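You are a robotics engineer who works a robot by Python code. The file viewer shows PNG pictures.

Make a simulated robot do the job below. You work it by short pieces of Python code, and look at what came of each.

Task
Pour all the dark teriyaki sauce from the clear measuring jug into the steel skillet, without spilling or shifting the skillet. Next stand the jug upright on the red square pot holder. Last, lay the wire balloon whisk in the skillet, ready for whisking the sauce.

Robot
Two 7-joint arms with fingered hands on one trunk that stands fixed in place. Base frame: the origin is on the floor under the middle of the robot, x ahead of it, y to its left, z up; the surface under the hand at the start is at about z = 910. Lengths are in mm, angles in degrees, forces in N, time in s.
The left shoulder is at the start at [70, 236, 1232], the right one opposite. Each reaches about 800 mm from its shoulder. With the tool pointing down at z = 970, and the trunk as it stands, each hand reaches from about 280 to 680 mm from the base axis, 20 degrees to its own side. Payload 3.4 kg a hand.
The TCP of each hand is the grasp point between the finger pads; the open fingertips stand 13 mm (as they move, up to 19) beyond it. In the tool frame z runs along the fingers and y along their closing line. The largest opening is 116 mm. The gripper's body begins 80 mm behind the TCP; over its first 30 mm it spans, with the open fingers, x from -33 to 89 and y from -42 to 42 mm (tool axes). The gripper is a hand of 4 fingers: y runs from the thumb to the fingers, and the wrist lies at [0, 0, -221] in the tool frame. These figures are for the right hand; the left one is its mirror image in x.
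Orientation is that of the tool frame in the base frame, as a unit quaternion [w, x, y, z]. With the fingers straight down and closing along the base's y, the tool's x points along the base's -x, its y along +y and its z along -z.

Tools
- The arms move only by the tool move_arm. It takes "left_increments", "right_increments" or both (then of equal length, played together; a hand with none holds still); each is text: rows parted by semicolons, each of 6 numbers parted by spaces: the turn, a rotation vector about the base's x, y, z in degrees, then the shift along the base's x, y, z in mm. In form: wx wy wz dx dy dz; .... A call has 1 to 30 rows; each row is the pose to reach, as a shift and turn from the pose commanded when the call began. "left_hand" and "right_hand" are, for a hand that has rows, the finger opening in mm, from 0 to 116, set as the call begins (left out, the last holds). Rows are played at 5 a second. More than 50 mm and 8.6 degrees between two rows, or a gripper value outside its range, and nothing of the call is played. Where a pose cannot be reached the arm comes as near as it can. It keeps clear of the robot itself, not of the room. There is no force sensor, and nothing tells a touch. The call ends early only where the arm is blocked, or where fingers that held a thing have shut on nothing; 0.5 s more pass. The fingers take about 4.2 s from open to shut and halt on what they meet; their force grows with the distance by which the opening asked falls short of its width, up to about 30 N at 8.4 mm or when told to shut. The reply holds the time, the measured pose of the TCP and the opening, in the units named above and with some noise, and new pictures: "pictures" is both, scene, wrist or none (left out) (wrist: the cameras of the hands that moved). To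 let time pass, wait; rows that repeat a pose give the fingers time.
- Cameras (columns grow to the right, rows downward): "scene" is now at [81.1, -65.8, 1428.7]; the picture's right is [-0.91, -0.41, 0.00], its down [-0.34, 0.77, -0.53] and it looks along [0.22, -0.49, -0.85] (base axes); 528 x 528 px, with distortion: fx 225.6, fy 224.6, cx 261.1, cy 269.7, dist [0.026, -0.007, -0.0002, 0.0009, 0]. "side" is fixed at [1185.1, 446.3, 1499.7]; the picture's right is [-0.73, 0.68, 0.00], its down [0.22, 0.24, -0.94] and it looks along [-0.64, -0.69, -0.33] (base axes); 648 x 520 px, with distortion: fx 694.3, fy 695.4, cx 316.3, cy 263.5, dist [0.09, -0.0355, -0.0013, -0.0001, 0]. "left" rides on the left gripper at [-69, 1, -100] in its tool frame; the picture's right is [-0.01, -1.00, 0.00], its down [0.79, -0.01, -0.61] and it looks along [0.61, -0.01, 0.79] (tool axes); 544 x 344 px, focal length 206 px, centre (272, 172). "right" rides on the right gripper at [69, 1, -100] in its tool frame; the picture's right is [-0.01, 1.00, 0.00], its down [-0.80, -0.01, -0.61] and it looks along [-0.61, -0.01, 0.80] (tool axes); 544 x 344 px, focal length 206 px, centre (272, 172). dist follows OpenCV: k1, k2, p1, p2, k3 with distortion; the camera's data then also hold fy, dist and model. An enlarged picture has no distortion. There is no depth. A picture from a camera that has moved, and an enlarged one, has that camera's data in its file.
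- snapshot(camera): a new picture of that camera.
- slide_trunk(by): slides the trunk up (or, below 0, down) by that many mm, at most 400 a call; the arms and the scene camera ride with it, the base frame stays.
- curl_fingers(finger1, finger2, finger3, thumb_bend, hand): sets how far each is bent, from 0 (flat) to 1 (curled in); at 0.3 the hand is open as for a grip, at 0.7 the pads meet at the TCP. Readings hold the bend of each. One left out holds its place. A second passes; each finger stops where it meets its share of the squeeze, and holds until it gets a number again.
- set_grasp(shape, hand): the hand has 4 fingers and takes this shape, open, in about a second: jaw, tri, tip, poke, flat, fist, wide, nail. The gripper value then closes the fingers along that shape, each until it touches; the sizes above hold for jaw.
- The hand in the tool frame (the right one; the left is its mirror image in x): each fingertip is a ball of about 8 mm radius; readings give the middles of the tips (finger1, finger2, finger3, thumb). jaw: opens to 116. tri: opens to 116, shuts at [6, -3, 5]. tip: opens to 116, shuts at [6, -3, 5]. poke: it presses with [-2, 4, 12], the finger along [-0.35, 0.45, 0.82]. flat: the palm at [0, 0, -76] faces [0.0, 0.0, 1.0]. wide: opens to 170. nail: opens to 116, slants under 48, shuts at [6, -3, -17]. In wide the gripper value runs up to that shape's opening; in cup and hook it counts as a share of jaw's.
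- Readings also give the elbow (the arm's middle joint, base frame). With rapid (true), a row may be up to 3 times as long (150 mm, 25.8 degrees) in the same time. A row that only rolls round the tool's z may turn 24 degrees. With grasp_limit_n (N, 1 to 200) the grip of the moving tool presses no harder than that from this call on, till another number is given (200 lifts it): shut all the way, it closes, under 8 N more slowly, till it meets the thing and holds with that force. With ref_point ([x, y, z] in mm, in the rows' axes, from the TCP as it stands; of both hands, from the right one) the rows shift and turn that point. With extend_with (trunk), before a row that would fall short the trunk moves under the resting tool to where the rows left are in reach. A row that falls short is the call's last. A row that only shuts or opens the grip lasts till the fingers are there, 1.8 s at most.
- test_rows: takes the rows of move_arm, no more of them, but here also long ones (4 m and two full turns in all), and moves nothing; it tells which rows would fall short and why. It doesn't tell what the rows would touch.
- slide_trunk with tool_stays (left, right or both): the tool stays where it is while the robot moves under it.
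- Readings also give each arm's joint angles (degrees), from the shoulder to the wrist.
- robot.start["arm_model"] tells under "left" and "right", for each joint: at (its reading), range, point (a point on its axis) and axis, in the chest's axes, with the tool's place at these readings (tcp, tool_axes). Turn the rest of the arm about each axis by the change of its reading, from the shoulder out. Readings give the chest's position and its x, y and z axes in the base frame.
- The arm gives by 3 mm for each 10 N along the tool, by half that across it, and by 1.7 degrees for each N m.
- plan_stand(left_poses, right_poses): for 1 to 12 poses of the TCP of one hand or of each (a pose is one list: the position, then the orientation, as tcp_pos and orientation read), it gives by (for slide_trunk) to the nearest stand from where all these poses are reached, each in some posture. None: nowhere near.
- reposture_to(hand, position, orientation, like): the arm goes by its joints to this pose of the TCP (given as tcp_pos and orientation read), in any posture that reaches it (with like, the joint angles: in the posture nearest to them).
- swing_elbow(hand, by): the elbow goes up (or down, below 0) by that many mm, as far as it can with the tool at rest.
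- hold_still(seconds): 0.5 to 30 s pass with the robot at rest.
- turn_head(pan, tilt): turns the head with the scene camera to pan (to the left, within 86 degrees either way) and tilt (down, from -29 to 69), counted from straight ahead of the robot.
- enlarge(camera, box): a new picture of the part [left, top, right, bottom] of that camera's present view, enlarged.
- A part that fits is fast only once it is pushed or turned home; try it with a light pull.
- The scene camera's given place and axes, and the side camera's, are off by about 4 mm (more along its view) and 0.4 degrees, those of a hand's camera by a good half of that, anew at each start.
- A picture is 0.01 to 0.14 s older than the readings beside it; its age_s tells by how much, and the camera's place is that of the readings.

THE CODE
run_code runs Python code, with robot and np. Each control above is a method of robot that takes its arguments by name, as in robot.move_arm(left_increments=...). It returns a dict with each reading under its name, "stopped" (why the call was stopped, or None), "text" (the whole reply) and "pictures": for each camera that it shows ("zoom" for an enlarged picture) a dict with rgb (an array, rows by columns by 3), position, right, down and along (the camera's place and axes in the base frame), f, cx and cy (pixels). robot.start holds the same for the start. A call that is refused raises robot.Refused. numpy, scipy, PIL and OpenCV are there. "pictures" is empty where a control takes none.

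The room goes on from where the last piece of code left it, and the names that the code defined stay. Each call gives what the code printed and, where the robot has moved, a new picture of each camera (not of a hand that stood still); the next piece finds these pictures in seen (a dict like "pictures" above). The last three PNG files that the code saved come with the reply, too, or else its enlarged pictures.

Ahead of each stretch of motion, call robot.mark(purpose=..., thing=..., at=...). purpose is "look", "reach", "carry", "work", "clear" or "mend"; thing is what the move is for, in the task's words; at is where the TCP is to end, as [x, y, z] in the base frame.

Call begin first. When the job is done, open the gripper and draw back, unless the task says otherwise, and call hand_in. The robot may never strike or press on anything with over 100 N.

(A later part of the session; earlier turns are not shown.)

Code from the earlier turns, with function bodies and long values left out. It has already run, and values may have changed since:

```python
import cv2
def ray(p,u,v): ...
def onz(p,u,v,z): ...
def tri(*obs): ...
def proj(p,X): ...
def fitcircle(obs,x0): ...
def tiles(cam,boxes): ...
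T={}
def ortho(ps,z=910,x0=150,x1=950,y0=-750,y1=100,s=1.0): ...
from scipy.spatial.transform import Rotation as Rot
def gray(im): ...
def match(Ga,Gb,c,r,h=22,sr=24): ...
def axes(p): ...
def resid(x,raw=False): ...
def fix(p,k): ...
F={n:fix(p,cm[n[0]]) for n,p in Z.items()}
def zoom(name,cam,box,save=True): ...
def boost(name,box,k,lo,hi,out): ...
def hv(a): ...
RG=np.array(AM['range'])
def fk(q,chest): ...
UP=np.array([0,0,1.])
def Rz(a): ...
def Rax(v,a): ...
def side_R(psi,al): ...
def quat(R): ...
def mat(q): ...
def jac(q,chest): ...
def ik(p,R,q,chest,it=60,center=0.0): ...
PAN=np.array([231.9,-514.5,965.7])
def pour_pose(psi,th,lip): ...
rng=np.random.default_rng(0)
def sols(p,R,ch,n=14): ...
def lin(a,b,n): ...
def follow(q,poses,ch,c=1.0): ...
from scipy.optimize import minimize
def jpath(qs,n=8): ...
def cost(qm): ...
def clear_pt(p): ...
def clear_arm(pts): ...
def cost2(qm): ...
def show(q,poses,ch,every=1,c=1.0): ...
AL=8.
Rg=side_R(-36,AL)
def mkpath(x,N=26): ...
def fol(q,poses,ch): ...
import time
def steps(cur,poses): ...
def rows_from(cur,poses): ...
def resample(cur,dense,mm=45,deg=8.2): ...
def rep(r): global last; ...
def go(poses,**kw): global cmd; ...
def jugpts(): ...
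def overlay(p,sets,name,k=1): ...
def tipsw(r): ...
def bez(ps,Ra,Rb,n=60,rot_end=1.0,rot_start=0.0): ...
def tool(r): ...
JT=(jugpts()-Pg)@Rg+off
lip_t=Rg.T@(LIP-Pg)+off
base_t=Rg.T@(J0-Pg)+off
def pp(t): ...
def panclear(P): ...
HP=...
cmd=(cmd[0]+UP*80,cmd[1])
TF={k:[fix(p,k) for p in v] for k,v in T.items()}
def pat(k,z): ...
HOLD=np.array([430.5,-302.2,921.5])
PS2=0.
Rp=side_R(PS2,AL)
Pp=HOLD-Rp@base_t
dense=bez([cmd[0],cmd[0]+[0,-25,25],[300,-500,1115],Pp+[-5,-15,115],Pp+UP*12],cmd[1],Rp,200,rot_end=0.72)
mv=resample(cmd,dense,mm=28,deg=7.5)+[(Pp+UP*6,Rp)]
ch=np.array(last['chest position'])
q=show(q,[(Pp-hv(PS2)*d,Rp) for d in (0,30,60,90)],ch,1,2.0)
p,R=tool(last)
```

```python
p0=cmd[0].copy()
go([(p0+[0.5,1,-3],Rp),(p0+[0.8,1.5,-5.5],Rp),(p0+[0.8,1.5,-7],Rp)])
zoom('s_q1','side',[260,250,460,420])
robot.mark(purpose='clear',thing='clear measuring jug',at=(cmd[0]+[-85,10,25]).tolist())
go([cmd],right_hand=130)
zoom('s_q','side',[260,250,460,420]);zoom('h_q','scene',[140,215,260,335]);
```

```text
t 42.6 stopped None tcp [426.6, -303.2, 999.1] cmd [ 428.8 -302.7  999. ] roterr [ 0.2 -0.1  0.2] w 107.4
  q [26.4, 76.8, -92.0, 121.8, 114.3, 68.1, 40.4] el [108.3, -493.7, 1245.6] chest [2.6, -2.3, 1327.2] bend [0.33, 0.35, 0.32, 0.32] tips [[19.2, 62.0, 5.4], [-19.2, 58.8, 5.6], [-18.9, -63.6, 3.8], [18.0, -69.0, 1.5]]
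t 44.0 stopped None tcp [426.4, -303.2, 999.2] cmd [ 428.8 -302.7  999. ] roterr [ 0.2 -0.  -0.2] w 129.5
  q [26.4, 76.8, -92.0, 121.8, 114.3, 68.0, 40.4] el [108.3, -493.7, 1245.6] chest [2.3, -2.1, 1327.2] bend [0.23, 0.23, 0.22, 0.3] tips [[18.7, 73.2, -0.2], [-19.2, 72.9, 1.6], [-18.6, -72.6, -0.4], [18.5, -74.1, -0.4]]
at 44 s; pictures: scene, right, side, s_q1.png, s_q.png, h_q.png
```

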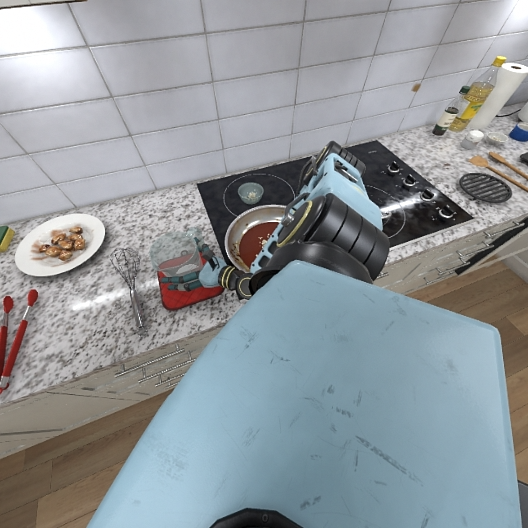

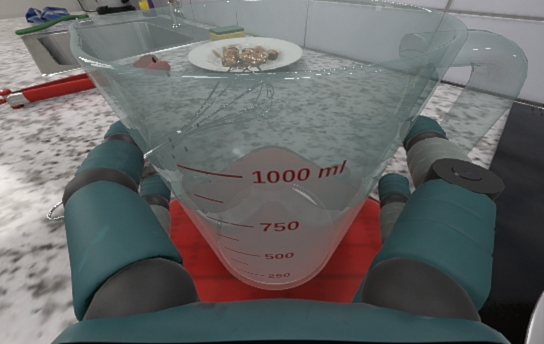

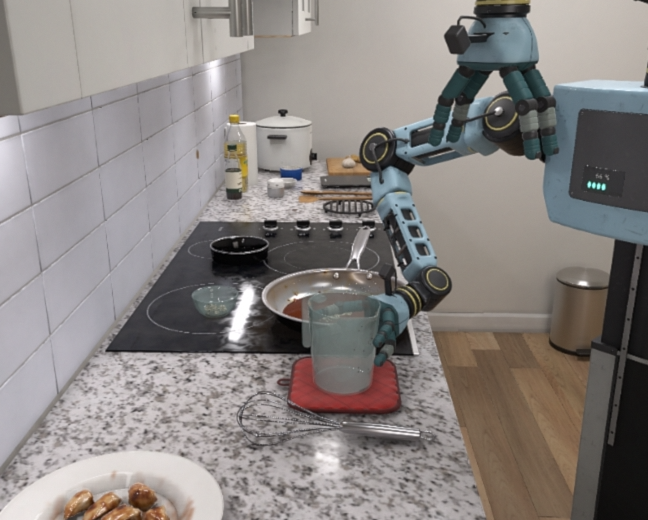

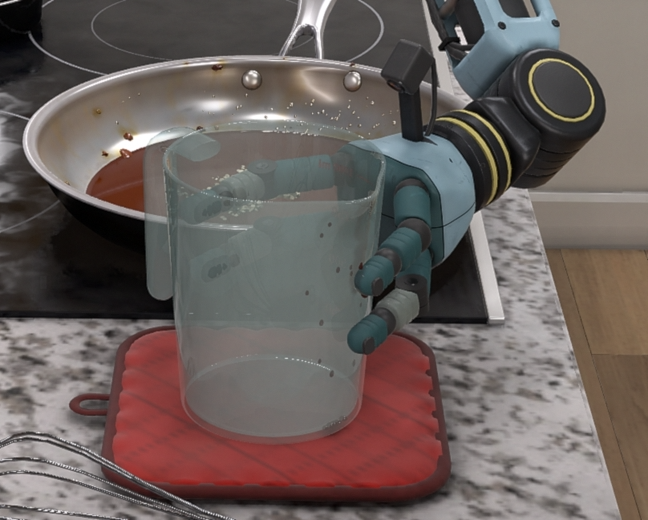

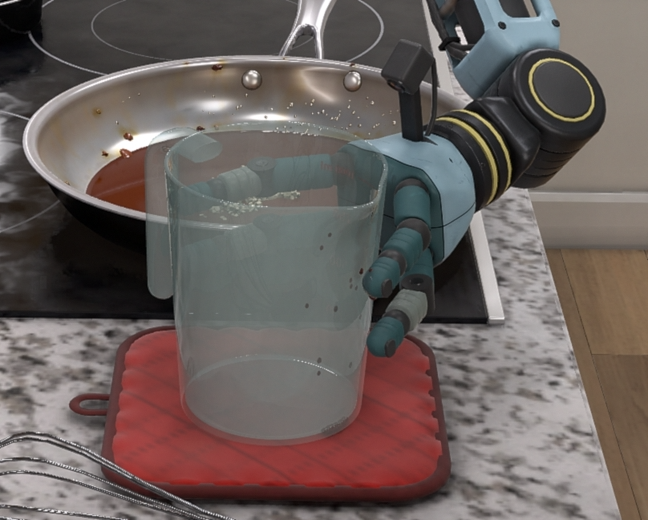

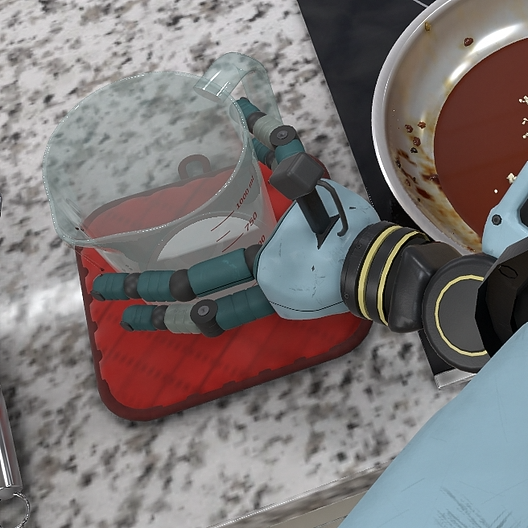

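```python
JC=np.array([429.5,-301.5])
WE=np.array([462.4,-111,920.1]);WN=np.array([549.5,-189.8,934.9]);wd=(WN-WE)/np.linalg.norm(WN-WE)
zt=-(UP-wd*wd[2]);zt/=np.linalg.norm(zt);Rw=np.stack([wd,np.cross(zt,wd),zt],1)
GS=72.;Pw=WE+wd*GS-zt*5.5
def hand_sph(w):
    y=w/2+8;k=45+y*0.25;S=[]
    for x in (-19,19):
        for s in (-1,1): S+=[[x,s*y,4,10],[x,s*(y+k)/2,-18,11],[x,s*k,-40,14],[x,s*40,-60,14],[x,s*22,-95,25]]
    S+=[[-35,0,-95,18],[-35,0,-120,18],[75,0,-105,24],[0,0,-140,38],[0,0,-180,38],[0,0,-221,50]]
    return np.array(S,float)
def clr(p,R,w,pts=None):
    S=hand_sph(w);C=p+S[:,:3]@R.T;rad=S[:,3]
    if pts is not None:
        C=np.vstack([C]+[pts[3]+(pts[5]-pts[3])*t for t in (0,.3,.55,.8)]);rad=np.r_[rad,60,45,45,45]
    dj=np.hypot(np.maximum(np.linalg.norm(C[:,:2]-JC,axis=1)-60,0),np.maximum(C[:,2]-1067,0))
    ds=np.linalg.norm(C-np.r_[JC+[0,68],1063],axis=1)-6
    dh=np.hypot(np.maximum(np.linalg.norm(C[:,:2]-JC-[0,-96],axis=1)-12,0),np.maximum(C[:,2]-1060,0))
    dp=np.hypot(np.maximum(np.linalg.norm(C[:,:2]-PAN[:2],axis=1)-161,0),np.maximum(C[:,2]-966,0))
    return (np.minimum(np.minimum(dj,ds),dh)-rad).min(),(dp-rad).min(),(C[:,2]-rad-922).min()
R2=side_R(0,AL+2);P2=cmd[0]+[-92,14,28]
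out=[(cmd[0]+[-8,0.5,0],Rp),(cmd[0]+[-22,1,2],Rp),(cmd[0]+[-40,2,7],Rp),(cmd[0]+[-60,4,15],Rp),(cmd[0]+[-79,8,23],side_R(0,AL+1)),(P2,R2)]
print([np.round(clr(p-[2,0,0],R,130)[:2]).tolist() for p,R in out])
ch=np.array(last['chest position']);q2=show(np.array(last['right_joint angles']),out,ch,6,2.0)
Pw1=Pw-zt*55
def wpath(x,n=16):
    B=bez([P2,P2+x[:3],Pw1+x[3:6],Pw1],R2,Rw,n)
    return [(p,Rot.from_rotvec(np.radians(4*t*(1-t)*x[6:])).as_matrix()@R) for (p,R),t in zip(B,np.linspace(0,1,n+1)[1:])]
SH=fk(q2,ch)[2][1]
def wc(x):
    P=[(P2,R2)]+wpath(x);c=sum(np.linalg.norm(a[0]-b[0])+150*Rot.from_matrix(a[1]@b[1].T).magnitude() for a,b in zip(P[:-1],P[1:]))
    for i,(p,R) in enumerate(P[1:]):
        j,pa,co=clr(p,R,max(50,130-4*i));wr=p-221*R[:,2]
        c+=max(0,min(32,22+3*i)-j)**2+max(0,30-pa)**2+max(0,45-co)**2+0.5*max(0,272-np.linalg.norm(wr-SH))**2
    return c+0.002*(x[:6]**2).sum()
r=minimize(wc,np.array([-40,100,10,-130,40,50,20,-10,20.]),method='L-BFGS-B',options=dict(maxiter=60));xw=r.x;print(xw.round(),r.fun)
wp=resample((P2,R2),wpath(xw,150),mm=26,deg=7);q=q2
for i,ps in enumerate(wp):
    q,m,e=follow(q,[ps],ch,2.0);pts=fk(q,ch)[2];print(ps[0].round(),q.round(),m,e,'wr',pts[5].round(),'el',pts[3].round(),np.round(clr(*ps,max(50,130-4*i),pts)))
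print(robot.test_rows(right_increments=rows_from(cmd,out+wp+[(Pw,Rw)]))['text'])
```

```text
[[1.0, 32.0], [5.0, 28.0], [11.0, 24.0], [20.0, 25.0], [30.0, 31.0], [36.0, 37.0]]
    [ 337. -289. 1027.] [ 13.  85. -93. 136. 106.  77.  37.] 8 0.0 el [  81. -506. 1276.] 155
[-33.  77. -32. -99.  48.  21.  -8. -16. -11.] 563.0822939325876
[ 331. -268. 1020.] [ 11.  75. -92. 136. 111.  86.  29.] 8 0.0 wr [ 115. -243. 1061.] el [  88. -494. 1232.] [37. 39. 63.]
[ 332. -245. 1014.] [  9.  65. -88. 135. 116.  93.  22.] 9 0.0 wr [ 121. -198. 1062.] el [  93. -473. 1190.] [37. 52. 60.]
[ 338. -222. 1009.] [  8.  56. -83. 134. 121.  98.  17.] 10 0.0 wr [ 135. -157. 1069.] el [  97. -447. 1153.] [35. 75. 55.]
[ 350. -201. 1007.] [  6.  47. -77. 133. 126. 101.  12.] 11 0.0 wr [ 157. -123. 1081.] el [  99. -419. 1124.] [33. 99. 50.]
[ 365. -183. 1005.] [  5.  40. -71. 131. 132. 101.   8.] 13 0.0 wr [ 183.  -98. 1098.] el [ 100. -392. 1103.] [31. 78. 47.]
[ 382. -168. 1003.] [  4.  33. -63. 130. 138. 102.   3.] 13 0.0 wr [ 212.  -82. 1117.] el [ 101. -365. 1087.] [30. 66. 45.]
[ 399. -157. 1002.] [  3.  26. -56. 128. 144. 101.  -3.] 14 0.0 wr [ 243.  -74. 1135.] el [ 102. -337. 1074.] [30. 63. 44.]
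[ 417. -149. 1001.] [  3.  19. -48. 126. 149. 101.  -9.] 14 0.0 wr [ 276.  -72. 1153.] el [ 104. -308. 1064.] [31. 68. 44.]
[ 434. -144.  999.] [  4.  12. -40. 122. 154. 102. -16.] 10 0.0 wr [ 309.  -75. 1169.] el [ 109. -276. 1058.] [33. 81. 45.]
[ 450. -142.  998.] [  5.   5. -33. 118. 157. 103. -23.] 7 0.0 wr [ 344.  -82. 1183.] el [ 118. -244. 1057.] [ 35. 101.  46.]
[ 466. -142.  996.] [  8.  -3. -25. 113. 159. 104. -30.] 5 0.0 wr [ 380.  -92. 1194.] el [ 133. -213. 1061.] [ 33. 123.  47.]
[ 481. -144.  994.] [ 12.  -9. -18. 107. 159. 106. -37.] 5 0.0 wr [ 416. -105. 1202.] el [ 153. -186. 1070.] [ 32. 145.  48.]
[ 496. -148.  992.] [ 18. -14. -10.  99. 159. 109. -43.] 5 0.0 wr [ 452. -119. 1207.] el [ 178. -167. 1084.] [ 35. 164.  50.]
[ 510. -154.  989.] [ 24. -17.  -3.  91. 159. 111. -47.] 4 0.0 wr [ 489. -135. 1209.] el [ 205. -156. 1102.] [ 36. 180.  51.]
right hand would fall short: row 19, 20, 21 (row 19: the arm would meet the robot's body; short by 4.0 mm and 2.0 degrees; another posture of the arm reaches the last pose; with extend_with the robot looks for a place from which the rows are in reach)
right fingertips at the last pose, as now bent (base frame): [[478.0, -225.0, 938.0], [450.0, -200.0, 932.0], [548.0, -92.0, 933.0], [576.0, -116.0, 938.0]]
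at 44 s; pictures: scene, side
```

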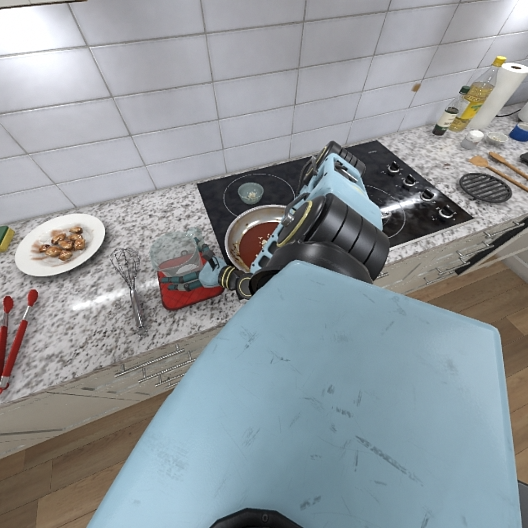

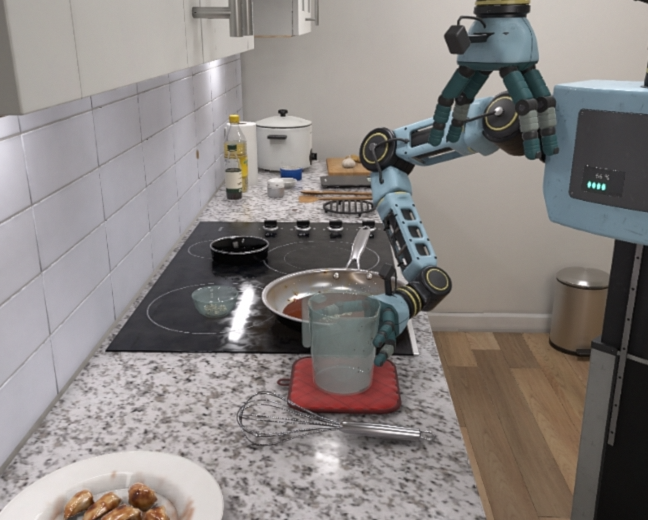

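```python
def wc2(x):
    c=wc(x);q=q2
    for i,ps in enumerate(wpath(x)):
        qn_,e=ik(*ps,q,ch,4,2.0);m=np.minimum(qn_-RG[:,0],RG[:,1]-qn_).min()
        c+=0.5*np.linalg.norm(qn_-q)+5*e+3*max(0,9-m)**2+0.5*max(0,32-qn_[5])**2+max(0,28-clr(*ps,50,fk(qn_,ch)[2])[0])**2;q=qn_
    return c+3*max(0,q[4])
best=np.array([-40,100,0,-120,60,30,40,10,40.]);bc=wc2(best);t0=time.time();s=1.
while time.time()-t0<35:
    x=best+s*rng.normal(0,1,9)*np.r_[[14]*6,[5]*3];c=wc2(x)
    if c<bc: best,bc=x,c;s=min(1.5,s*1.3)
    else: s=max(.15,s*.97)
xw=best;print(xw.round(),bc)
wp=resample((P2,R2),wpath(xw,150),mm=26,deg=7);q=q2
for i,ps in enumerate(wp):
    q,m,e=follow(q,[ps],ch,2.0);pts=fk(q,ch)[2];print(ps[0].round(),q.round(),m,e,'wr',pts[5].round(),'el',pts[3].round(),np.round(clr(*ps,max(50,130-4*i),pts)))
print(len(wp));print(robot.test_rows(right_increments=rows_from(cmd,out[1::2]+wp+[(Pw,Rw)]))['text'])
```

```text
[ -93.   51.   -6. -167.   74.  144.   52.  -20.   36.] 9142.755490032789
[ 330. -284. 1027.] [ 11.  87. -93. 135. 102.  75.  46.] 9 0.0 wr [ 112. -300. 1064.] el [  78. -508. 1284.] [35. 31. 68.]
[ 323. -279. 1027.] [ 10.  88. -92. 134.  97.  73.  55.] 10 0.0 wr [ 107. -310. 1062.] el [  75. -509. 1291.] [34. 27. 61.]
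[ 317. -273. 1028.] [  9.  89. -92. 133.  92.  71.  64.] 11 0.0 wr [ 103. -320. 1059.] el [  74. -510. 1296.] [33. 26. 56.]
[ 312. -267. 1029.] [  8.  90. -92. 132.  87.  69.  73.] 12 0.0 wr [ 101. -329. 1057.] el [  73. -510. 1301.] [30. 29. 52.]
[ 307. -259. 1031.] [  7.  91. -91. 131.  81.  67.  81.] 13 0.0 wr [ 101. -338. 1055.] el [  73. -510. 1305.] [28. 35. 50.]
[ 303. -250. 1034.] [  7.  92. -90. 130.  76.  65.  90.] 14 0.0 wr [ 104. -345. 1054.] el [  73. -511. 1308.] [27. 45. 50.]
[ 301. -239. 1038.] [  7.  92. -89. 129.  72.  63.  99.] 15 0.0 wr [ 111. -350. 1054.] el [  73. -511. 1310.] [28. 48. 51.]
[ 301. -226. 1042.] [  7.  93. -87. 129.  67.  59. 107.] 15 0.0 wr [ 121. -354. 1055.] el [  74. -511. 1312.] [30. 46. 53.]
[ 304. -210. 1048.] [  8.  93. -85. 130.  63.  55. 116.] 14 0.0 wr [ 136. -354. 1061.] el [  75. -511. 1315.] [35. 49. 57.]
[ 313. -192. 1054.] [ 10.  94. -81. 131.  60.  47. 125.] 13 0.0 wr [ 159. -350. 1074.] el [  76. -511. 1319.] [43. 60. 64.]
[ 327. -172. 1060.] [ 13.  94. -77. 134.  59.  36. 132.] 10 0.0 wr [ 187. -340. 1096.] el [  78. -511. 1323.] [41. 81. 72.]
[ 345. -158. 1063.] [ 16.  94. -72. 137.  63.  23. 136.] 7 0.0 wr [ 214. -326. 1121.] el [  81. -511. 1324.] [ 37. 108.  78.]
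[ 362. -148. 1062.] [ 20.  92. -68. 139.  78.  10. 128.] 5 0.0 wr [ 238. -312. 1145.] el [  85. -511. 1318.] [ 33. 134.  80.]
[ 378. -141. 1060.] [ 10.  90. -51. 139. 164.   5.  32.] 0 50.2 wr [ 257. -298. 1163.] el [  92. -510. 1308.] [ 30. 158.  82.]
[ 394. -137. 1056.] [ 24.  87. -61. 142. 164.  16. -10.] 0 325.4 wr [ 260. -276. 1181.] el [  99. -508. 1296.] [ 28. 178.  82.]
[ 408. -135. 1052.] [ 37.  80. -68. 144. 164.  37.  -9.] 0 372.0 wr [ 272. -245. 1208.] el [ 122. -502. 1278.] [ 23. 188.  82.]
[ 422. -134. 1046.] [ 45.  75. -67. 144. 164.  58.  -2.] 0 408.4 wr [ 287. -223. 1239.] el [ 148. -493. 1267.] [ 18. 194.  81.]
[ 436. -135. 1040.] [ 46.  69. -62. 144. 164.  74.   4.] 0 446.3 wr [ 293. -207. 1262.] el [ 165. -484. 1254.] [ 15. 200.  79.]
[ 449. -136. 1032.] [ 38.  62. -51. 144. 164.  87.   6.] 0 460.9 wr [ 295. -193. 1276.] el [ 175. -468. 1223.] [ 15. 197.  76.]
[ 462. -138. 1025.] [ 20.  44. -32. 144. 164.  99.  -5.] 0 417.6 wr [ 294. -180. 1287.] el [ 165. -415. 1141.] [ 19. 115.  73.]
[ 474. -141. 1017.] [ 10.  -4. -10. 122. 164. 110. -45.] 0 187.6 wr [ 387. -178. 1247.] el [ 146. -215. 1064.] [ 25. 120.  69.]
[ 486. -145. 1008.] [ 15. -20.  -0. 107. 164. 109. -59.] 0 0.0 wr [ 438. -163. 1223.] el [ 166. -143. 1088.] [ 31. 188.  63.]
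[ 498. -149.  999.] [ 20. -21.   1.  99. 158. 109. -56.] 2 0.0 wr [ 463. -148. 1217.] el [ 183. -138. 1098.] [ 35. 195.  57.]
[ 510. -154.  989.] [ 24. -22.   2.  91. 152. 109. -52.] 1 0.0 wr [ 489. -135. 1209.] el [ 201. -135. 1108.] [ 39. 202.  51.]
24
right hand would fall short: row 21, 22, 23, 24, 25, 26, 27, 28 (row 21: joint 2, 5 at its end (1 is at the shoulder); short by 7.0 mm and 4.0 degrees; another posture of the arm reaches the last pose; with extend_with the robot looks for a place from which the rows are in reach)
right fingertips at the last pose, as now bent (base frame): [[478.0, -225.0, 938.0], [450.0, -200.0, 932.0], [548.0, -92.0, 933.0], [576.0, -116.0, 938.0]]
at 44 s; pictures: scene, side
```

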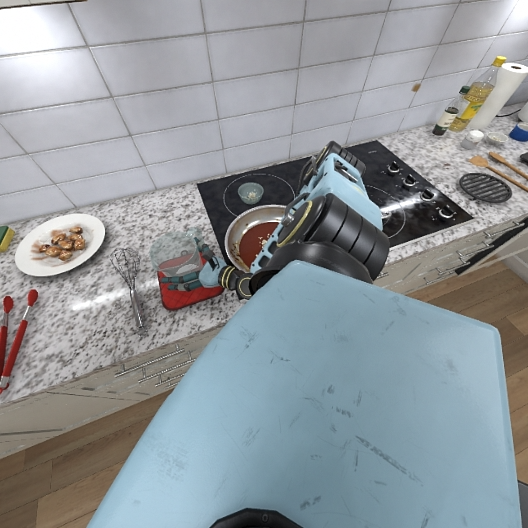

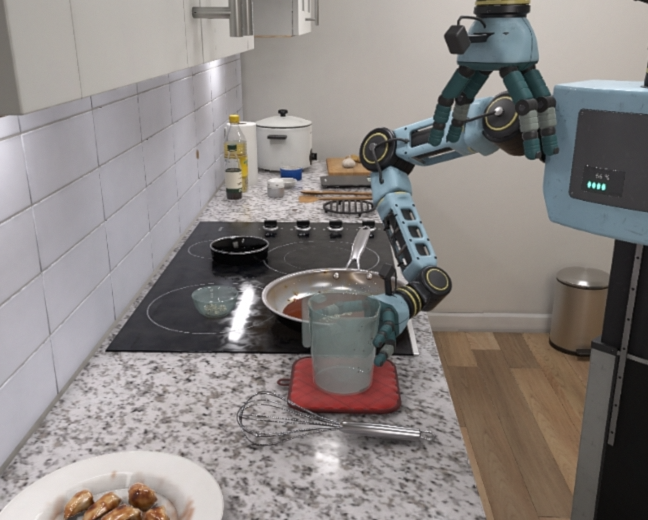

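```python
Rw=np.stack([-wd,np.cross(zt,-wd),zt],1)
qw,e=ik(Pw1,Rw,[75,50,-105,88,125,-60,-8],ch);print(qw.round(),e,fk(qw,ch)[2][3].round())
def jb(x,n=16):
    a=q2+(qw-q2)/3+x[:7];b=q2+(qw-q2)*2/3+x[7:]
    return [(1-t)**3*q2+3*t*(1-t)**2*a+3*t*t*(1-t)*b+t**3*qw for t in np.linspace(0,1,n+1)]
def jc(x):
    Q=jb(x);P=[fk(q,ch) for q in Q]
    c=sum(np.linalg.norm(a[0]-b[0])+150*Rot.from_matrix(a[1]@b[1].T).magnitude() for a,b in zip(P[:-1],P[1:]))
    for i,((p,R,pts),q) in enumerate(zip(P[1:],Q[1:])):
        j,pa,co=clr(p,R,max(50,130-4*i),pts)
        c+=max(0,34-j)**2+max(0,32-pa)**2+max(0,45-co)**2+3*max(0,8-np.minimum(q-RG[:,0],RG[:,1]-q).min())**2
    return c+0.02*(x**2).sum()
r=minimize(jc,np.zeros(14),method='L-BFGS-B',options=dict(maxiter=50));print(r.x.round(),r.fun)
wp=resample((P2,R2),[fk(q,ch)[:2] for q in jb(r.x,150)[1:]],mm=26,deg=7.5);q=q2
for i,ps in enumerate(wp):
    q,m,e=follow(q,[ps],ch,2.0);pts=fk(q,ch)[2];print(ps[0].round(),q.round(),m,e,'wr',pts[5].round(),'el',pts[3].round(),np.round(clr(*ps,max(50,130-4*i),pts)))
print(len(wp));print(robot.test_rows(right_increments=rows_from(cmd,out[1::2]+wp+[(Pw,Rw)]))['text'])
```

```text
[  95.   30. -118.   91.   87.  -66.   13.] 3.398790107374883e-13 [ 319. -353. 1338.]
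[-26.  16. -22.  18. -15.  30.  -1.  17.  30.  18.  27.  14.   5.   7.] 976.254558302899
[ 322. -272. 1017.] [ 11.  84. -93. 136. 104.  75.  36.] 8 0.0 wr [ 106. -286. 1064.] el [  79. -506. 1274.] [34. 33. 63.]
[ 309. -252. 1008.] [  9.  84. -94. 136. 102.  71.  35.] 8 0.0 wr [  97. -284. 1064.] el [  77. -506. 1272.] [33. 37. 56.]
[ 301. -229. 1002.] [  8.  84. -93. 136.  99.  66.  34.] 8 0.0 wr [  95. -281. 1064.] el [  77. -505. 1270.] [33. 50. 51.]
[ 299. -205.  999.] [  9.  83. -92. 136.  98.  60.  33.] 8 0.0 wr [ 101. -279. 1063.] el [  78. -505. 1267.] [35. 71. 47.]
[ 303. -180.  998.] [ 10.  82. -90. 136.  96.  53.  32.] 8 0.0 wr [ 115. -276. 1063.] el [  81. -504. 1264.] [42. 92. 46.]
[ 311. -157.  999.] [ 12.  81. -88. 135.  95.  45.  30.] 9 0.0 wr [ 135. -274. 1064.] el [  85. -502. 1259.] [54. 88. 46.]
[ 322. -136. 1002.] [ 14.  80. -86. 134.  95.  37.  29.] 10 0.0 wr [ 159. -272. 1066.] el [  91. -501. 1255.] [62. 86. 46.]
[ 334. -118. 1004.] [ 17.  78. -83. 133.  95.  28.  28.] 11 0.0 wr [ 186. -269. 1070.] el [  98. -499. 1250.] [63. 87. 46.]
[ 346. -102. 1008.] [ 21.  77. -81. 131.  94.  19.  27.] 13 0.0 wr [ 214. -266. 1077.] el [ 107. -496. 1245.] [68. 91. 46.]
[ 359.  -90. 1010.] [ 24.  75. -78. 130.  95.  11.  25.] 14 0.0 wr [ 243. -262. 1086.] el [ 117. -493. 1240.] [ 72. 101.  47.]
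[ 372.  -80. 1013.] [ 32.  73. -80. 128. 102.   3.  17.] 16 0.1 wr [ 271. -258. 1097.] el [ 131. -489. 1238.] [ 59. 114.  47.]
[ 384.  -73. 1015.] [  56.   70. -101.  126.  102.    1.   19.] 18 0.3 wr [ 298. -253. 1109.] el [ 166. -485. 1257.] [ 41. 130.  48.]
[ 397.  -68. 1016.] [  68.   67. -108.  123.   98.   -4.   24.] 21 0.0 wr [ 323. -247. 1123.] el [ 188. -478. 1270.] [ 32. 149.  48.]
[ 409.  -66. 1016.] [  70.   65. -106.  121.   96.  -11.   24.] 23 0.0 wr [ 347. -240. 1138.] el [ 202. -472. 1273.] [ 32. 169.  48.]
[ 420.  -67. 1015.] [  72.   62. -104.  118.   95.  -19.   23.] 26 0.0 wr [ 369. -233. 1152.] el [ 214. -465. 1275.] [ 35. 187.  49.]
[ 432.  -70. 1013.] [  74.   59. -103.  115.   94.  -27.   22.] 29 0.0 wr [ 389. -224. 1166.] el [ 227. -457. 1277.] [ 34. 204.  49.]
[ 442.  -75. 1011.] [  76.   56. -101.  112.   92.  -34.   21.] 32 0.0 wr [ 407. -215. 1179.] el [ 239. -448. 1280.] [ 39. 220.  49.]
[ 453.  -82. 1008.] [  78.   53. -101.  109.   91.  -41.   20.] 35 0.0 wr [ 424. -204. 1190.] el [ 252. -438. 1283.] [ 46. 231.  49.]
[ 463.  -91. 1004.] [  79.   50. -100.  106.   89.  -48.   19.] 38 0.0 wr [ 438. -194. 1198.] el [ 263. -428. 1286.] [ 45. 241.  49.]
[ 473. -101. 1000.] [  80.   47. -100.  103.   87.  -54.   18.] 41 0.0 wr [ 451. -182. 1205.] el [ 274. -416. 1289.] [ 47. 241.  49.]
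[ 482. -113.  996.] [  82.   44. -100.  100.   85.  -60.   16.] 44 0.0 wr [ 463. -171. 1209.] el [ 285. -404. 1291.] [ 50. 239.  50.]
[ 492. -126.  993.] [  83.   40. -101.   97.   83.  -65.   15.] 46 0.0 wr [ 473. -159. 1211.] el [ 294. -392. 1294.] [ 50. 237.  51.]
[ 501. -140.  991.] [  83.   37. -102.   94.   80.  -70.   14.] 45 0.0 wr [ 482. -147. 1211.] el [ 303. -379. 1296.] [ 44. 235.  51.]
[ 510. -154.  989.] [  84.   34. -103.   91.   78.  -75.   12.] 40 0.0 wr [ 489. -135. 1209.] el [ 311. -366. 1297.] [ 39. 235.  51.]
24
every row is in reach
right fingertips at the last pose, as now bent (base frame): [[548.0, -92.0, 933.0], [576.0, -117.0, 937.0], [478.0, -225.0, 938.0], [450.0, -201.0, 933.0]]
at 44 s; pictures: scene, side
```

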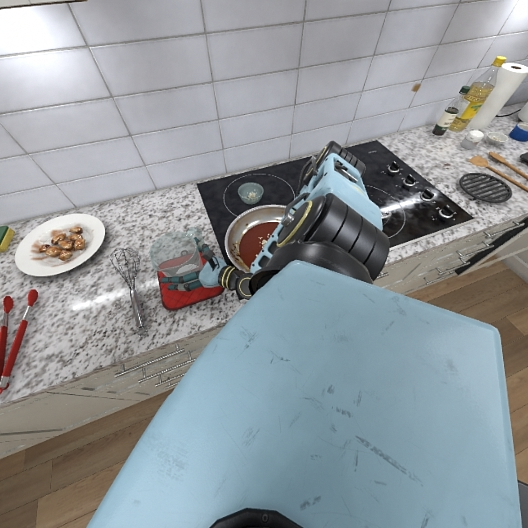

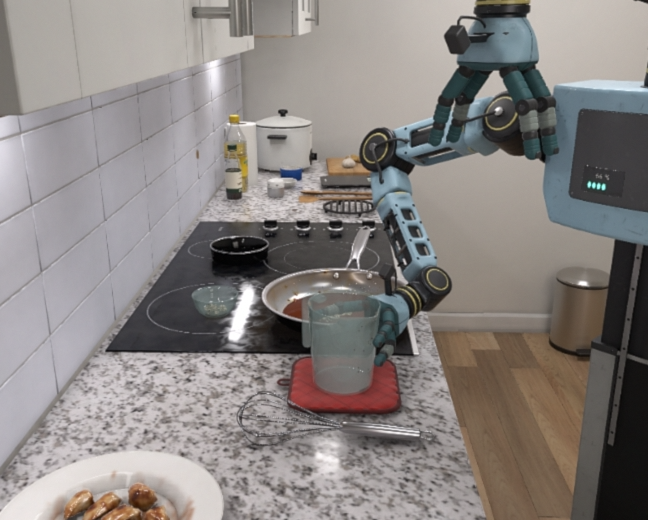

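```python
robot.mark(purpose='clear',thing='clear measuring jug',at=P2.tolist())
go(out)
print(steps(cmd,wp));print(robot.test_rows(right_increments=rows_from(cmd,wp+[(Pw,Rw)]))['text'])
zoom('s_q','side',[260,250,460,420]);
```

```text
t 45.6 stopped None tcp [335.8, -288.5, 1029.0] cmd [ 336.8 -288.7 1027. ] roterr [ 0.1 -0.   0.1] w 129.5
  q [17.3, 85.1, -97.5, 136.6, 106.0, 78.4, 37.1] el [80.0, -506.2, 1279.6] chest [2.7, -1.7, 1326.3] bend [0.23, 0.23, 0.22, 0.3] tips [[18.7, 73.2, -0.2], [-19.2, 72.9, 1.6], [-18.6, -72.6, -0.4], [17.4, -72.4, 0.8]]
(np.float64(25.0), np.float64(7.2))
every row is in reach
right fingertips at the last pose, as now bent (base frame): [[548.0, -92.0, 933.0], [576.0, -117.0, 937.0], [478.0, -225.0, 938.0], [451.0, -201.0, 932.0]]
at 46 s; pictures: scene, right, side, s_q.png
```

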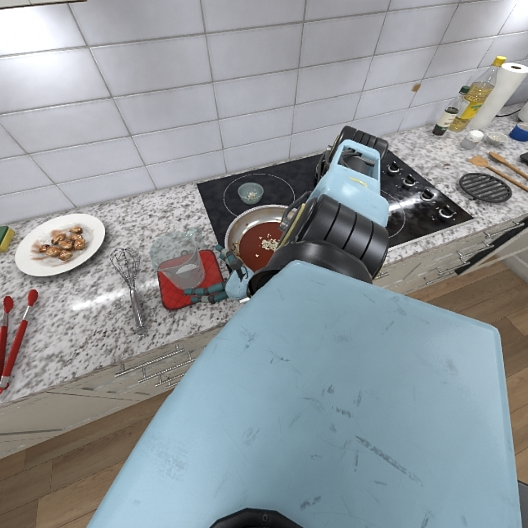

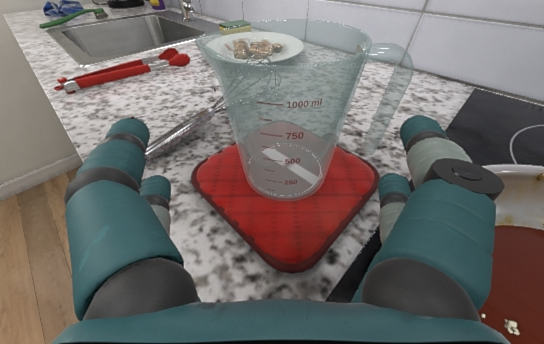

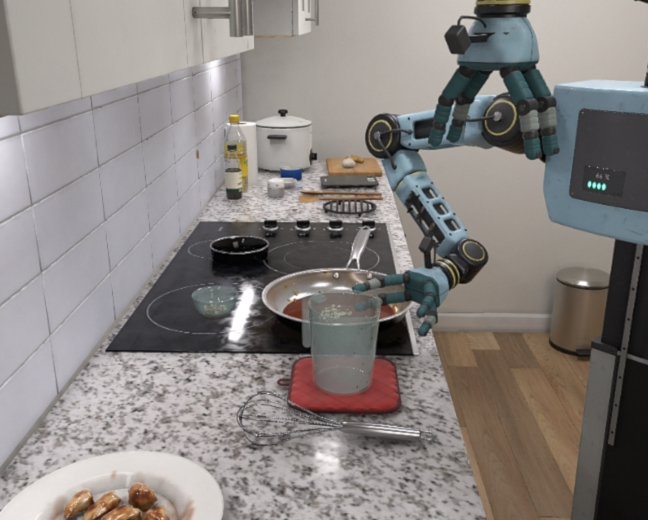

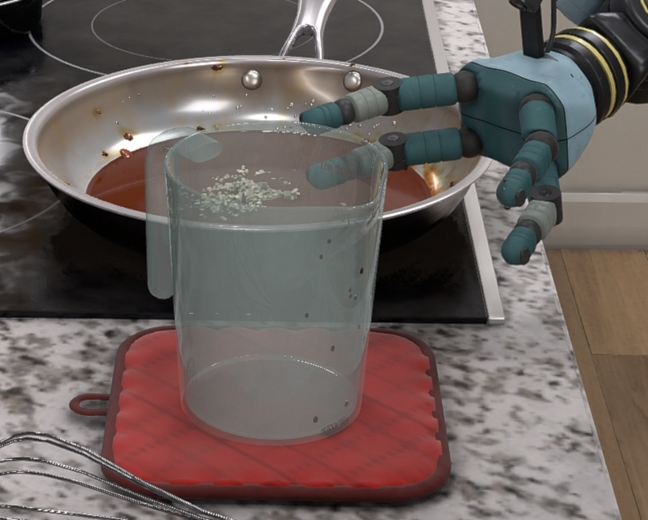

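```python
robot.mark(purpose='reach',thing='wire balloon whisk',at=Pw.tolist())
go(wp,right_hand=44)
zoom('s_w','side',[225,310,450,470],False);zoom('h_w','scene',[85,235,195,345],False)
WP=np.array([WE+wd*s for s in range(0,271,10)])
sets=[(WP,(255,0,0)),(tipsw(last),(255,255,0))]
overlay(F['s_w'],sets,'b.png');overlay(F['h_w'],sets,'c.png')
overlay(fix(robot.snapshot(camera='right')['pictures']['right'],'right'),sets,'a.png',2)
```

```text
t 51.0 stopped None tcp [508.2, -154.3, 990.5] cmd [ 509.8 -153.9  989.1] roterr [ 0.2 -0.  -0. ] w 43.1
  q [101.3, 28.2, -125.8, 92.3, 92.1, -61.0, 14.3] el [321.0, -347.4, 1362.2] chest [4.9, -0.9, 1327.6] bend [0.55, 0.55, 0.55, 0.55] tips [[19.0, 30.1, 5.5], [-19.4, 30.0, 5.7], [-18.9, -29.7, 5.5], [18.7, -29.9, 4.2]]
at 51 s; pictures: scene, right, side, b.png, c.png, a.png
```

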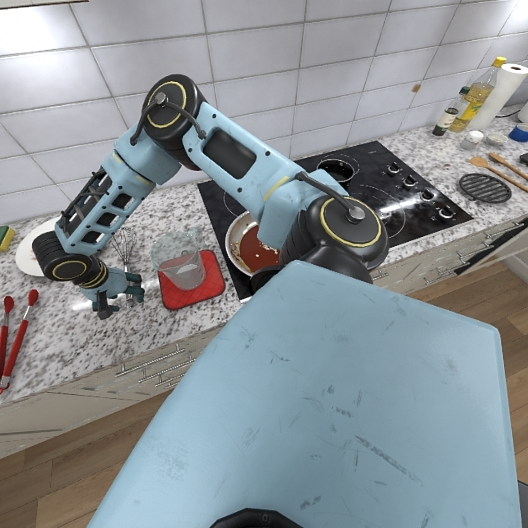

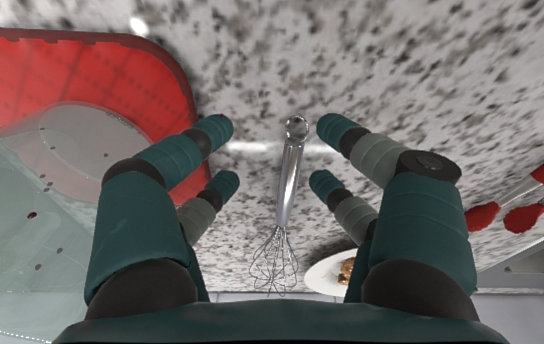

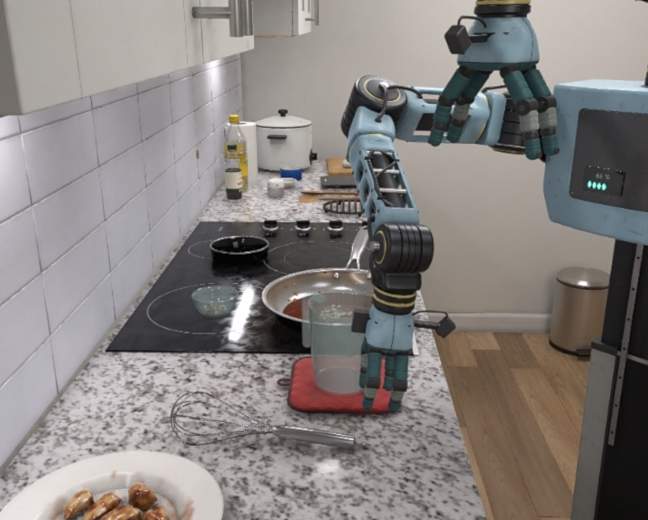

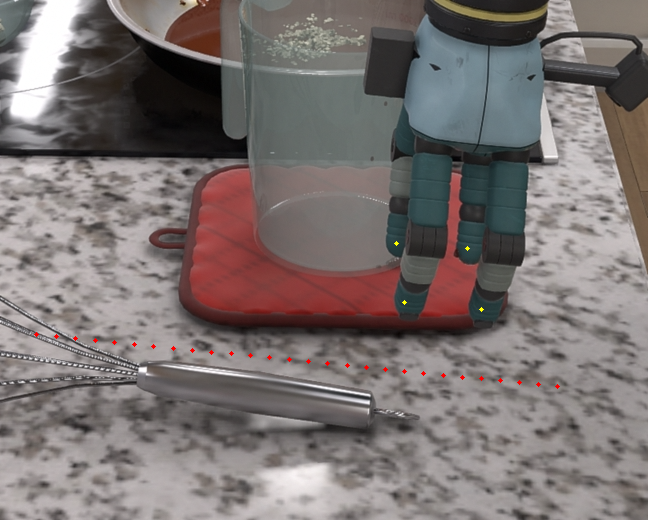

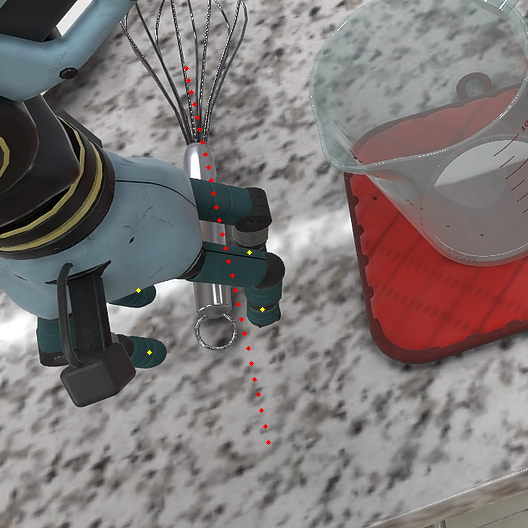

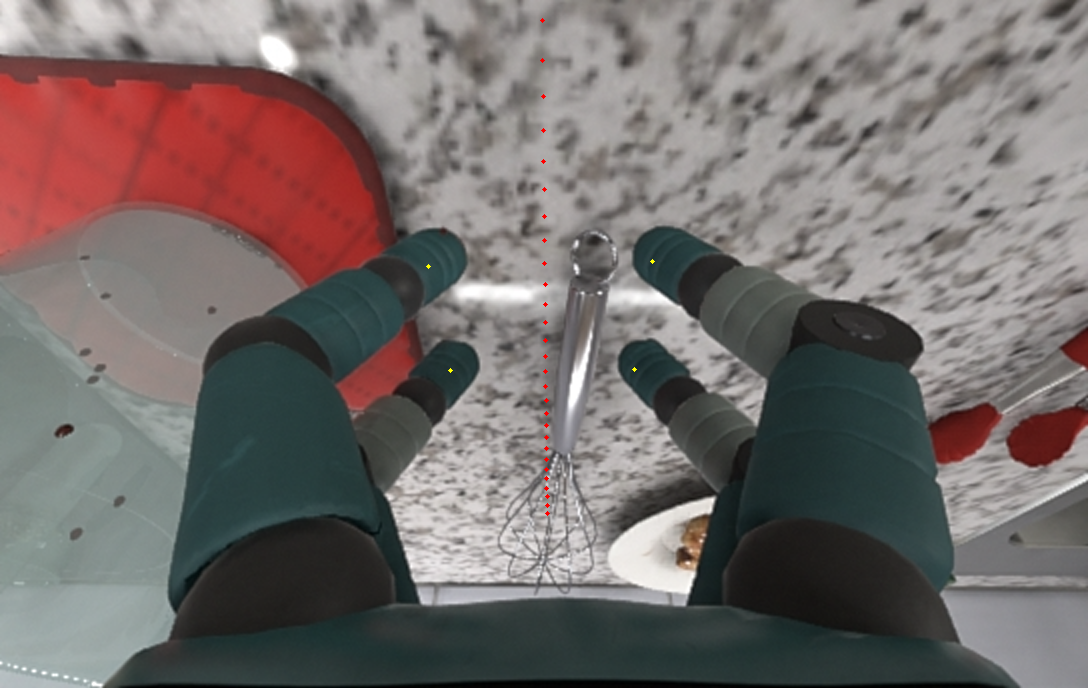

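```python
print(last['text'])
zoom('s_w','side',[160,350,385,490]);zoom('h_w','scene',[80,215,180,315]);zoom('r_w','right',[130,105,440,305]);
```

```text
t: 51.0
left_tcp_pos: [474.8, -20.4, 1366.6]
left_orientation: [-0.001, -0.001, 1.0, 0.0]
left_width: 115.9
left_shape: jaw
left_bend: [0.3, 0.3, 0.3, 0.3]
left_fingertips: [[-18.8, 65.4, 4.0], [18.9, 66.1, 5.6], [19.2, -66.1, 5.2], [-18.9, -66.3, 4.7]]
left_joint angles: [124.4, -0.3, -92.3, 52.8, -60.3, 108.3, -32.6]
left_elbow: [296.8, 208.8, 1479.1]
right_tcp_pos: [508.2, -154.3, 990.5]
right_orientation: [0.058, 0.359, 0.931, -0.021]
right_width: 43.1
right_shape: wide
right_bend: [0.55, 0.55, 0.55, 0.55]
right_fingertips: [[19.0, 30.1, 5.5], [-19.4, 30.0, 5.7], [-18.9, -29.7, 5.5], [18.7, -29.9, 4.2]]
right_joint angles: [101.3, 28.2, -125.8, 92.3, 92.1, -61.0, 14.3]
right_elbow: [321.0, -347.4, 1362.2]
right joints allow a turn about the tool's z of: [160.0, -180.0]
trunk travel left (down, up): [-834.0, 106.0]
chest position: [4.9, -0.9, 1327.6]
chest axes: [[1.0, 0.0, -0.0032], [0.0, 1.0, 0.0006], [0.0032, -0.0006, 1.0]]
head pan, tilt: [-66.0, 57.7]
at 51 s; pictures: s_w.png, h_w.png, r_w.png
```

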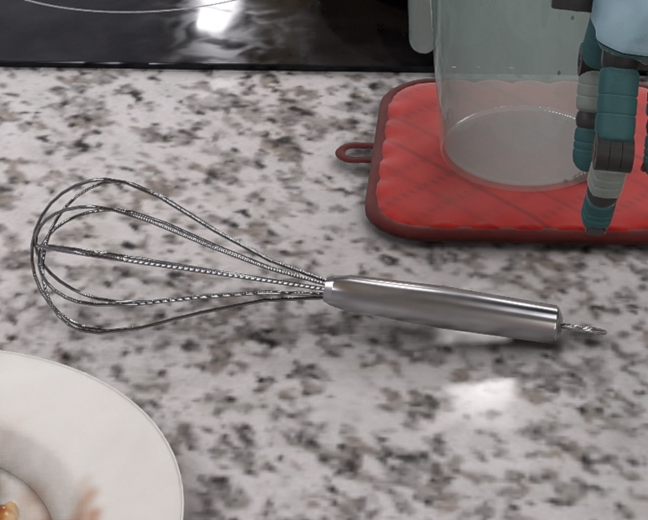

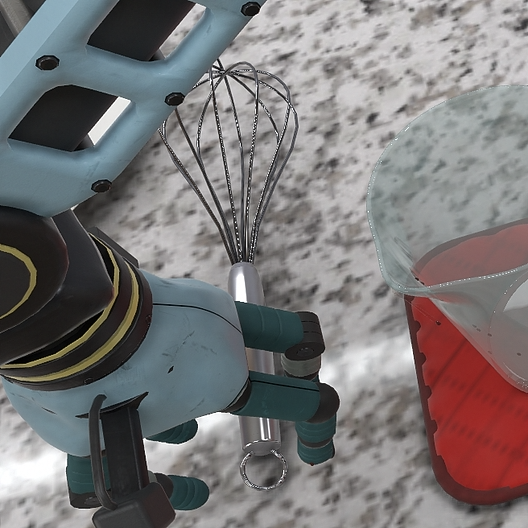

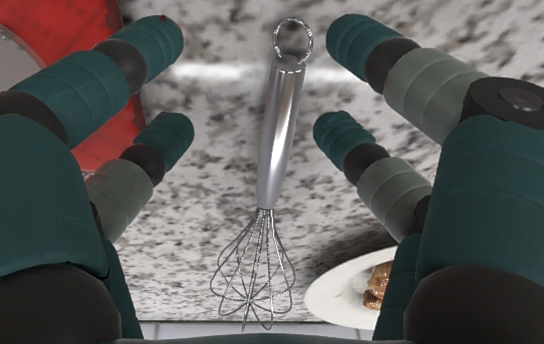

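```python
S,H,R_=F['s_w'],F['h_w'],F['r_w']
for nm,a,b,c in [('ring',(584,329),(264,469),(293,39)),('end',(559,324),(262,447),(289,64)),('neck',(327,291),(243,264),(266,207)),('tip',(36,247),(222,68),(250,301))]:
    print(nm,tri((S,*a),(H,*b),(R_,*c)),tri((S,*a),(H,*b)))
WE=tri((S,559,324),(H,262,447))[0];WN=tri((S,327,291),(H,243,264))[0];WT=tri((S,36,247),(H,222,68))[0]
wd=(WN-WE)/np.linalg.norm(WN-WE);print(wd,np.degrees(np.arctan2(wd[1],wd[0])),np.degrees(np.arcsin(wd[2])),(WT-WE)/np.linalg.norm(WT-WE),np.linalg.norm(WT-WE))
print('dia',37*((WE-S['position'])@S['along'])/S['f'],'balloon',155*((WT-S['position'])@S['along'])/S['f'])
zoom('s_pan2','side',[250,215,430,355]);zoom('h_pan2','scene',[210,180,325,295]);
```

```text
ring (array([ 539.3, -152.2,  917.7]), [0.3, 1.6, 1.6]) (array([ 538.6, -153.2,  917.5]), [0.7, 0.7])
end (array([ 548. , -162. ,  920.2]), [0.7, 1.7, 1.5]) (array([ 547. , -162.8,  919.7]), [0.8, 0.8])
neck (array([ 628.8, -249. ,  935.4]), [1.8, 2.2, 1.7]) (array([ 627.8, -249.9,  934.5]), [1.7, 1.7])
tip (array([ 729.9, -358.2,  953.4]), [1.0, 2.0, 1.6]) (array([ 729.1, -359.1,  953.6]), [1.3, 1.3])
[ 0.67487959 -0.72750016  0.12361656] -47.148863315566366 7.100870853566463 [ 0.67470684 -0.72731989  0.1256044 ] 269.8949981011134
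dia 18.772475219422557 balloon 79.25939480097543
at 51 s; pictures: s_pan2.png, h_pan2.png
```

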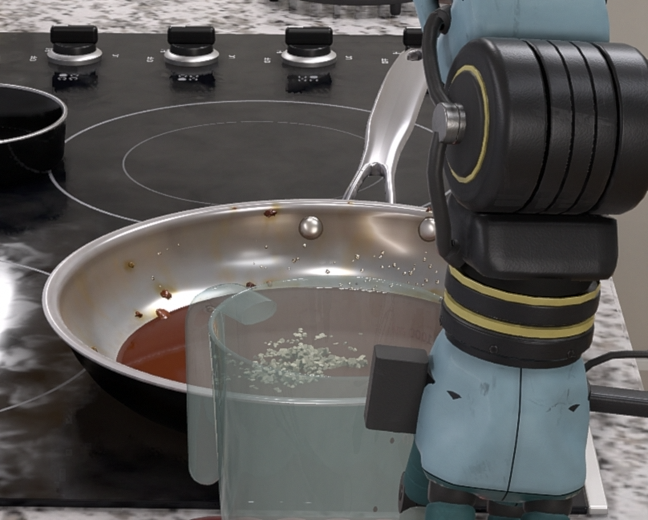

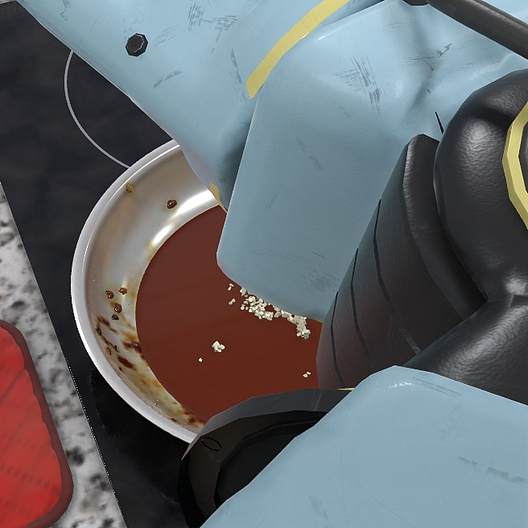

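```python
zt=-(UP-wd*wd[2]);zt/=np.linalg.norm(zt);Rw=np.stack([-wd,np.cross(zt,-wd),zt],1)
GS=74.;Pw=WE+wd*GS-zt*2.5+[1.8,0.6,-1.0]
ap=resample(cmd,bez([cmd[0],cmd[0]+[40,-28,0],Pw-zt*52,Pw-zt*14],cmd[1],Rw),mm=20,deg=5)+[(Pw-zt*5,Rw),(Pw,Rw)]
ch=np.array(last['chest position']);q=show(np.array(last['right_joint angles']),ap,ch,3,2.0)
tx=robot.test_rows(right_increments=rows_from(cmd,ap))['text'];print(tx)
if tx.startswith('every'):
    robot.mark(purpose='reach',thing='wire balloon whisk',at=Pw.tolist())
    go(ap)
    zoom('s_w','side',[240,375,385,480]);zoom('r_w','right',[130,60,440,260]);
```

```text
[ 554. -184.  985.] [  93.   30. -117.   79.   90.  -66.    4.] 30 0.0 el [ 323. -348. 1327.] 310
    [ 592. -211.  961.] [  84.   26. -110.   62.   88.  -67.   -5.] 37 0.0 el [ 328. -332. 1292.] 286
    [ 599. -216.  930.] [  78.   24. -105.   55.   85.  -66.   -8.] 42 0.0 el [ 327. -320. 1266.] 255
every row is in reach
right fingertips at the last pose, as now bent (base frame): [[606.0, -182.0, 924.0], [632.0, -210.0, 928.0], [588.0, -251.0, 928.0], [563.0, -224.0, 924.0]]
t 53.4 stopped None tcp [596.5, -215.4, 932.1] cmd [ 598.5 -215.8  930.3] roterr [0.1 0.  0.1] w 43.1
  q [87.0, 20.9, -123.5, 56.7, 100.0, -58.6, -7.2] el [333.4, -312.9, 1295.9] chest [4.2, -1.1, 1326.3] bend [0.55, 0.55, 0.55, 0.55] tips [[19.0, 30.1, 5.5], [-19.4, 30.0, 5.7], [-18.9, -29.7, 5.5], [18.7, -29.9, 4.2]]
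at 53 s; pictures: scene, right, side, s_w.png, r_w.png
```

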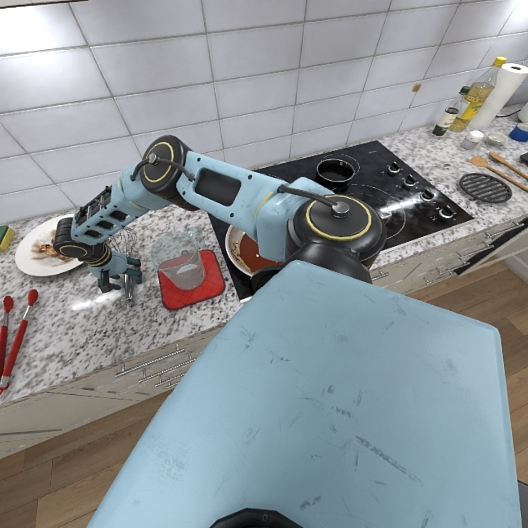

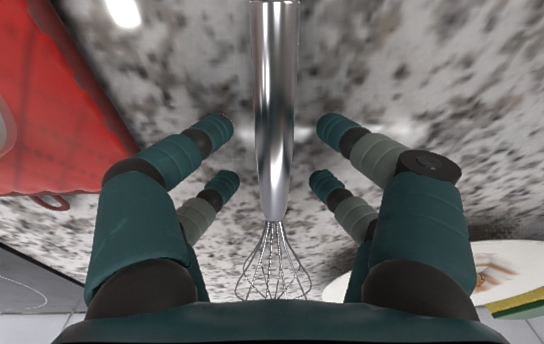

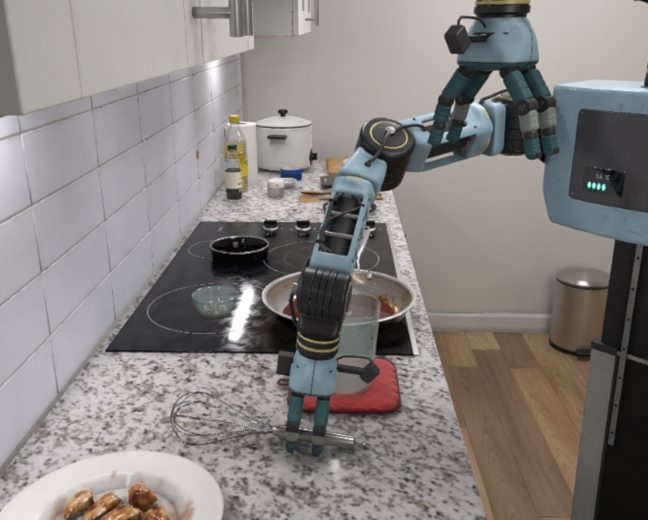

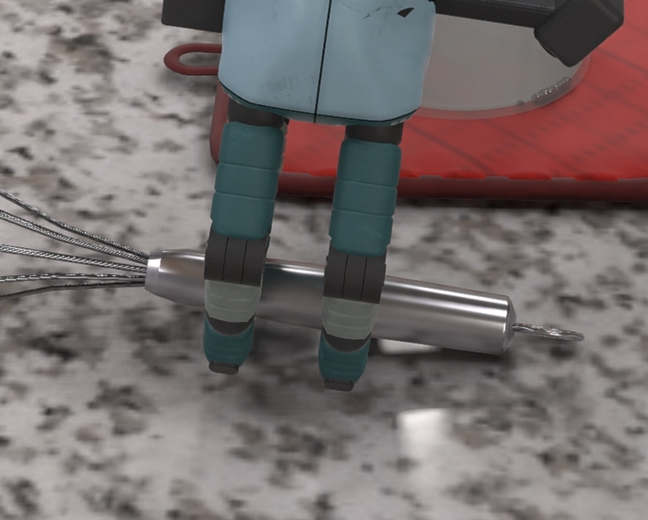

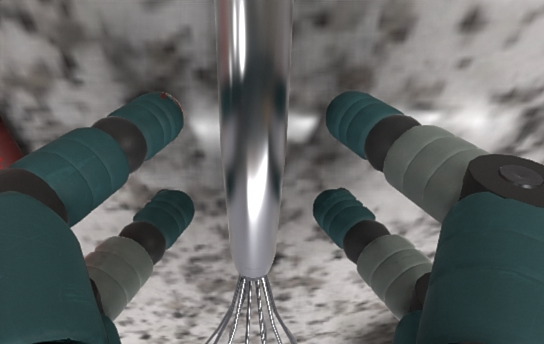

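```python
go([cmd],right_hand=0,grasp_limit_n=18)
zoom('s_w','side',[240,375,385,480]);zoom('r_w','right',[130,60,440,260])
print('sauce',fitcircle([(F['s_p'],[(169,396),(190,369),(240,346),(300,335),(350,333),(420,339),(480,356),(520,380),(535,402)]),(F['h_p'],[(133,390),(143,340),(175,300),(215,279),(140,435),(165,472),(195,492)])],[232,-514,925,115]))
```

```text
t 55.8 stopped None tcp [596.6, -216.1, 931.8] cmd [ 598.5 -215.8  930.3] roterr [0.1 0.1 0.3] w 13.4
  q [87.2, 21.4, -123.6, 57.4, 99.8, -58.5, -6.9] el [332.4, -313.6, 1295.9] chest [4.4, -1.2, 1326.3] bend [0.64, 0.65, 0.67, 0.66] tips [[19.1, 16.7, 5.5], [-19.2, 16.3, 3.8], [-18.9, -13.3, 3.6], [19.0, -12.8, 4.6]]
sauce (array([ 231.4, -513.6,  920.4,  119.8]), array([ 0.3,  1.2,  1.6,  1.3,  0.9,  0.6, -0.3, -1.3, -1.5, -1.8, -0.7, -0.3, -2.3,  1.3,  2.4,  0.3]))
at 56 s; pictures: scene, right, side, s_w.png, r_w.png
```

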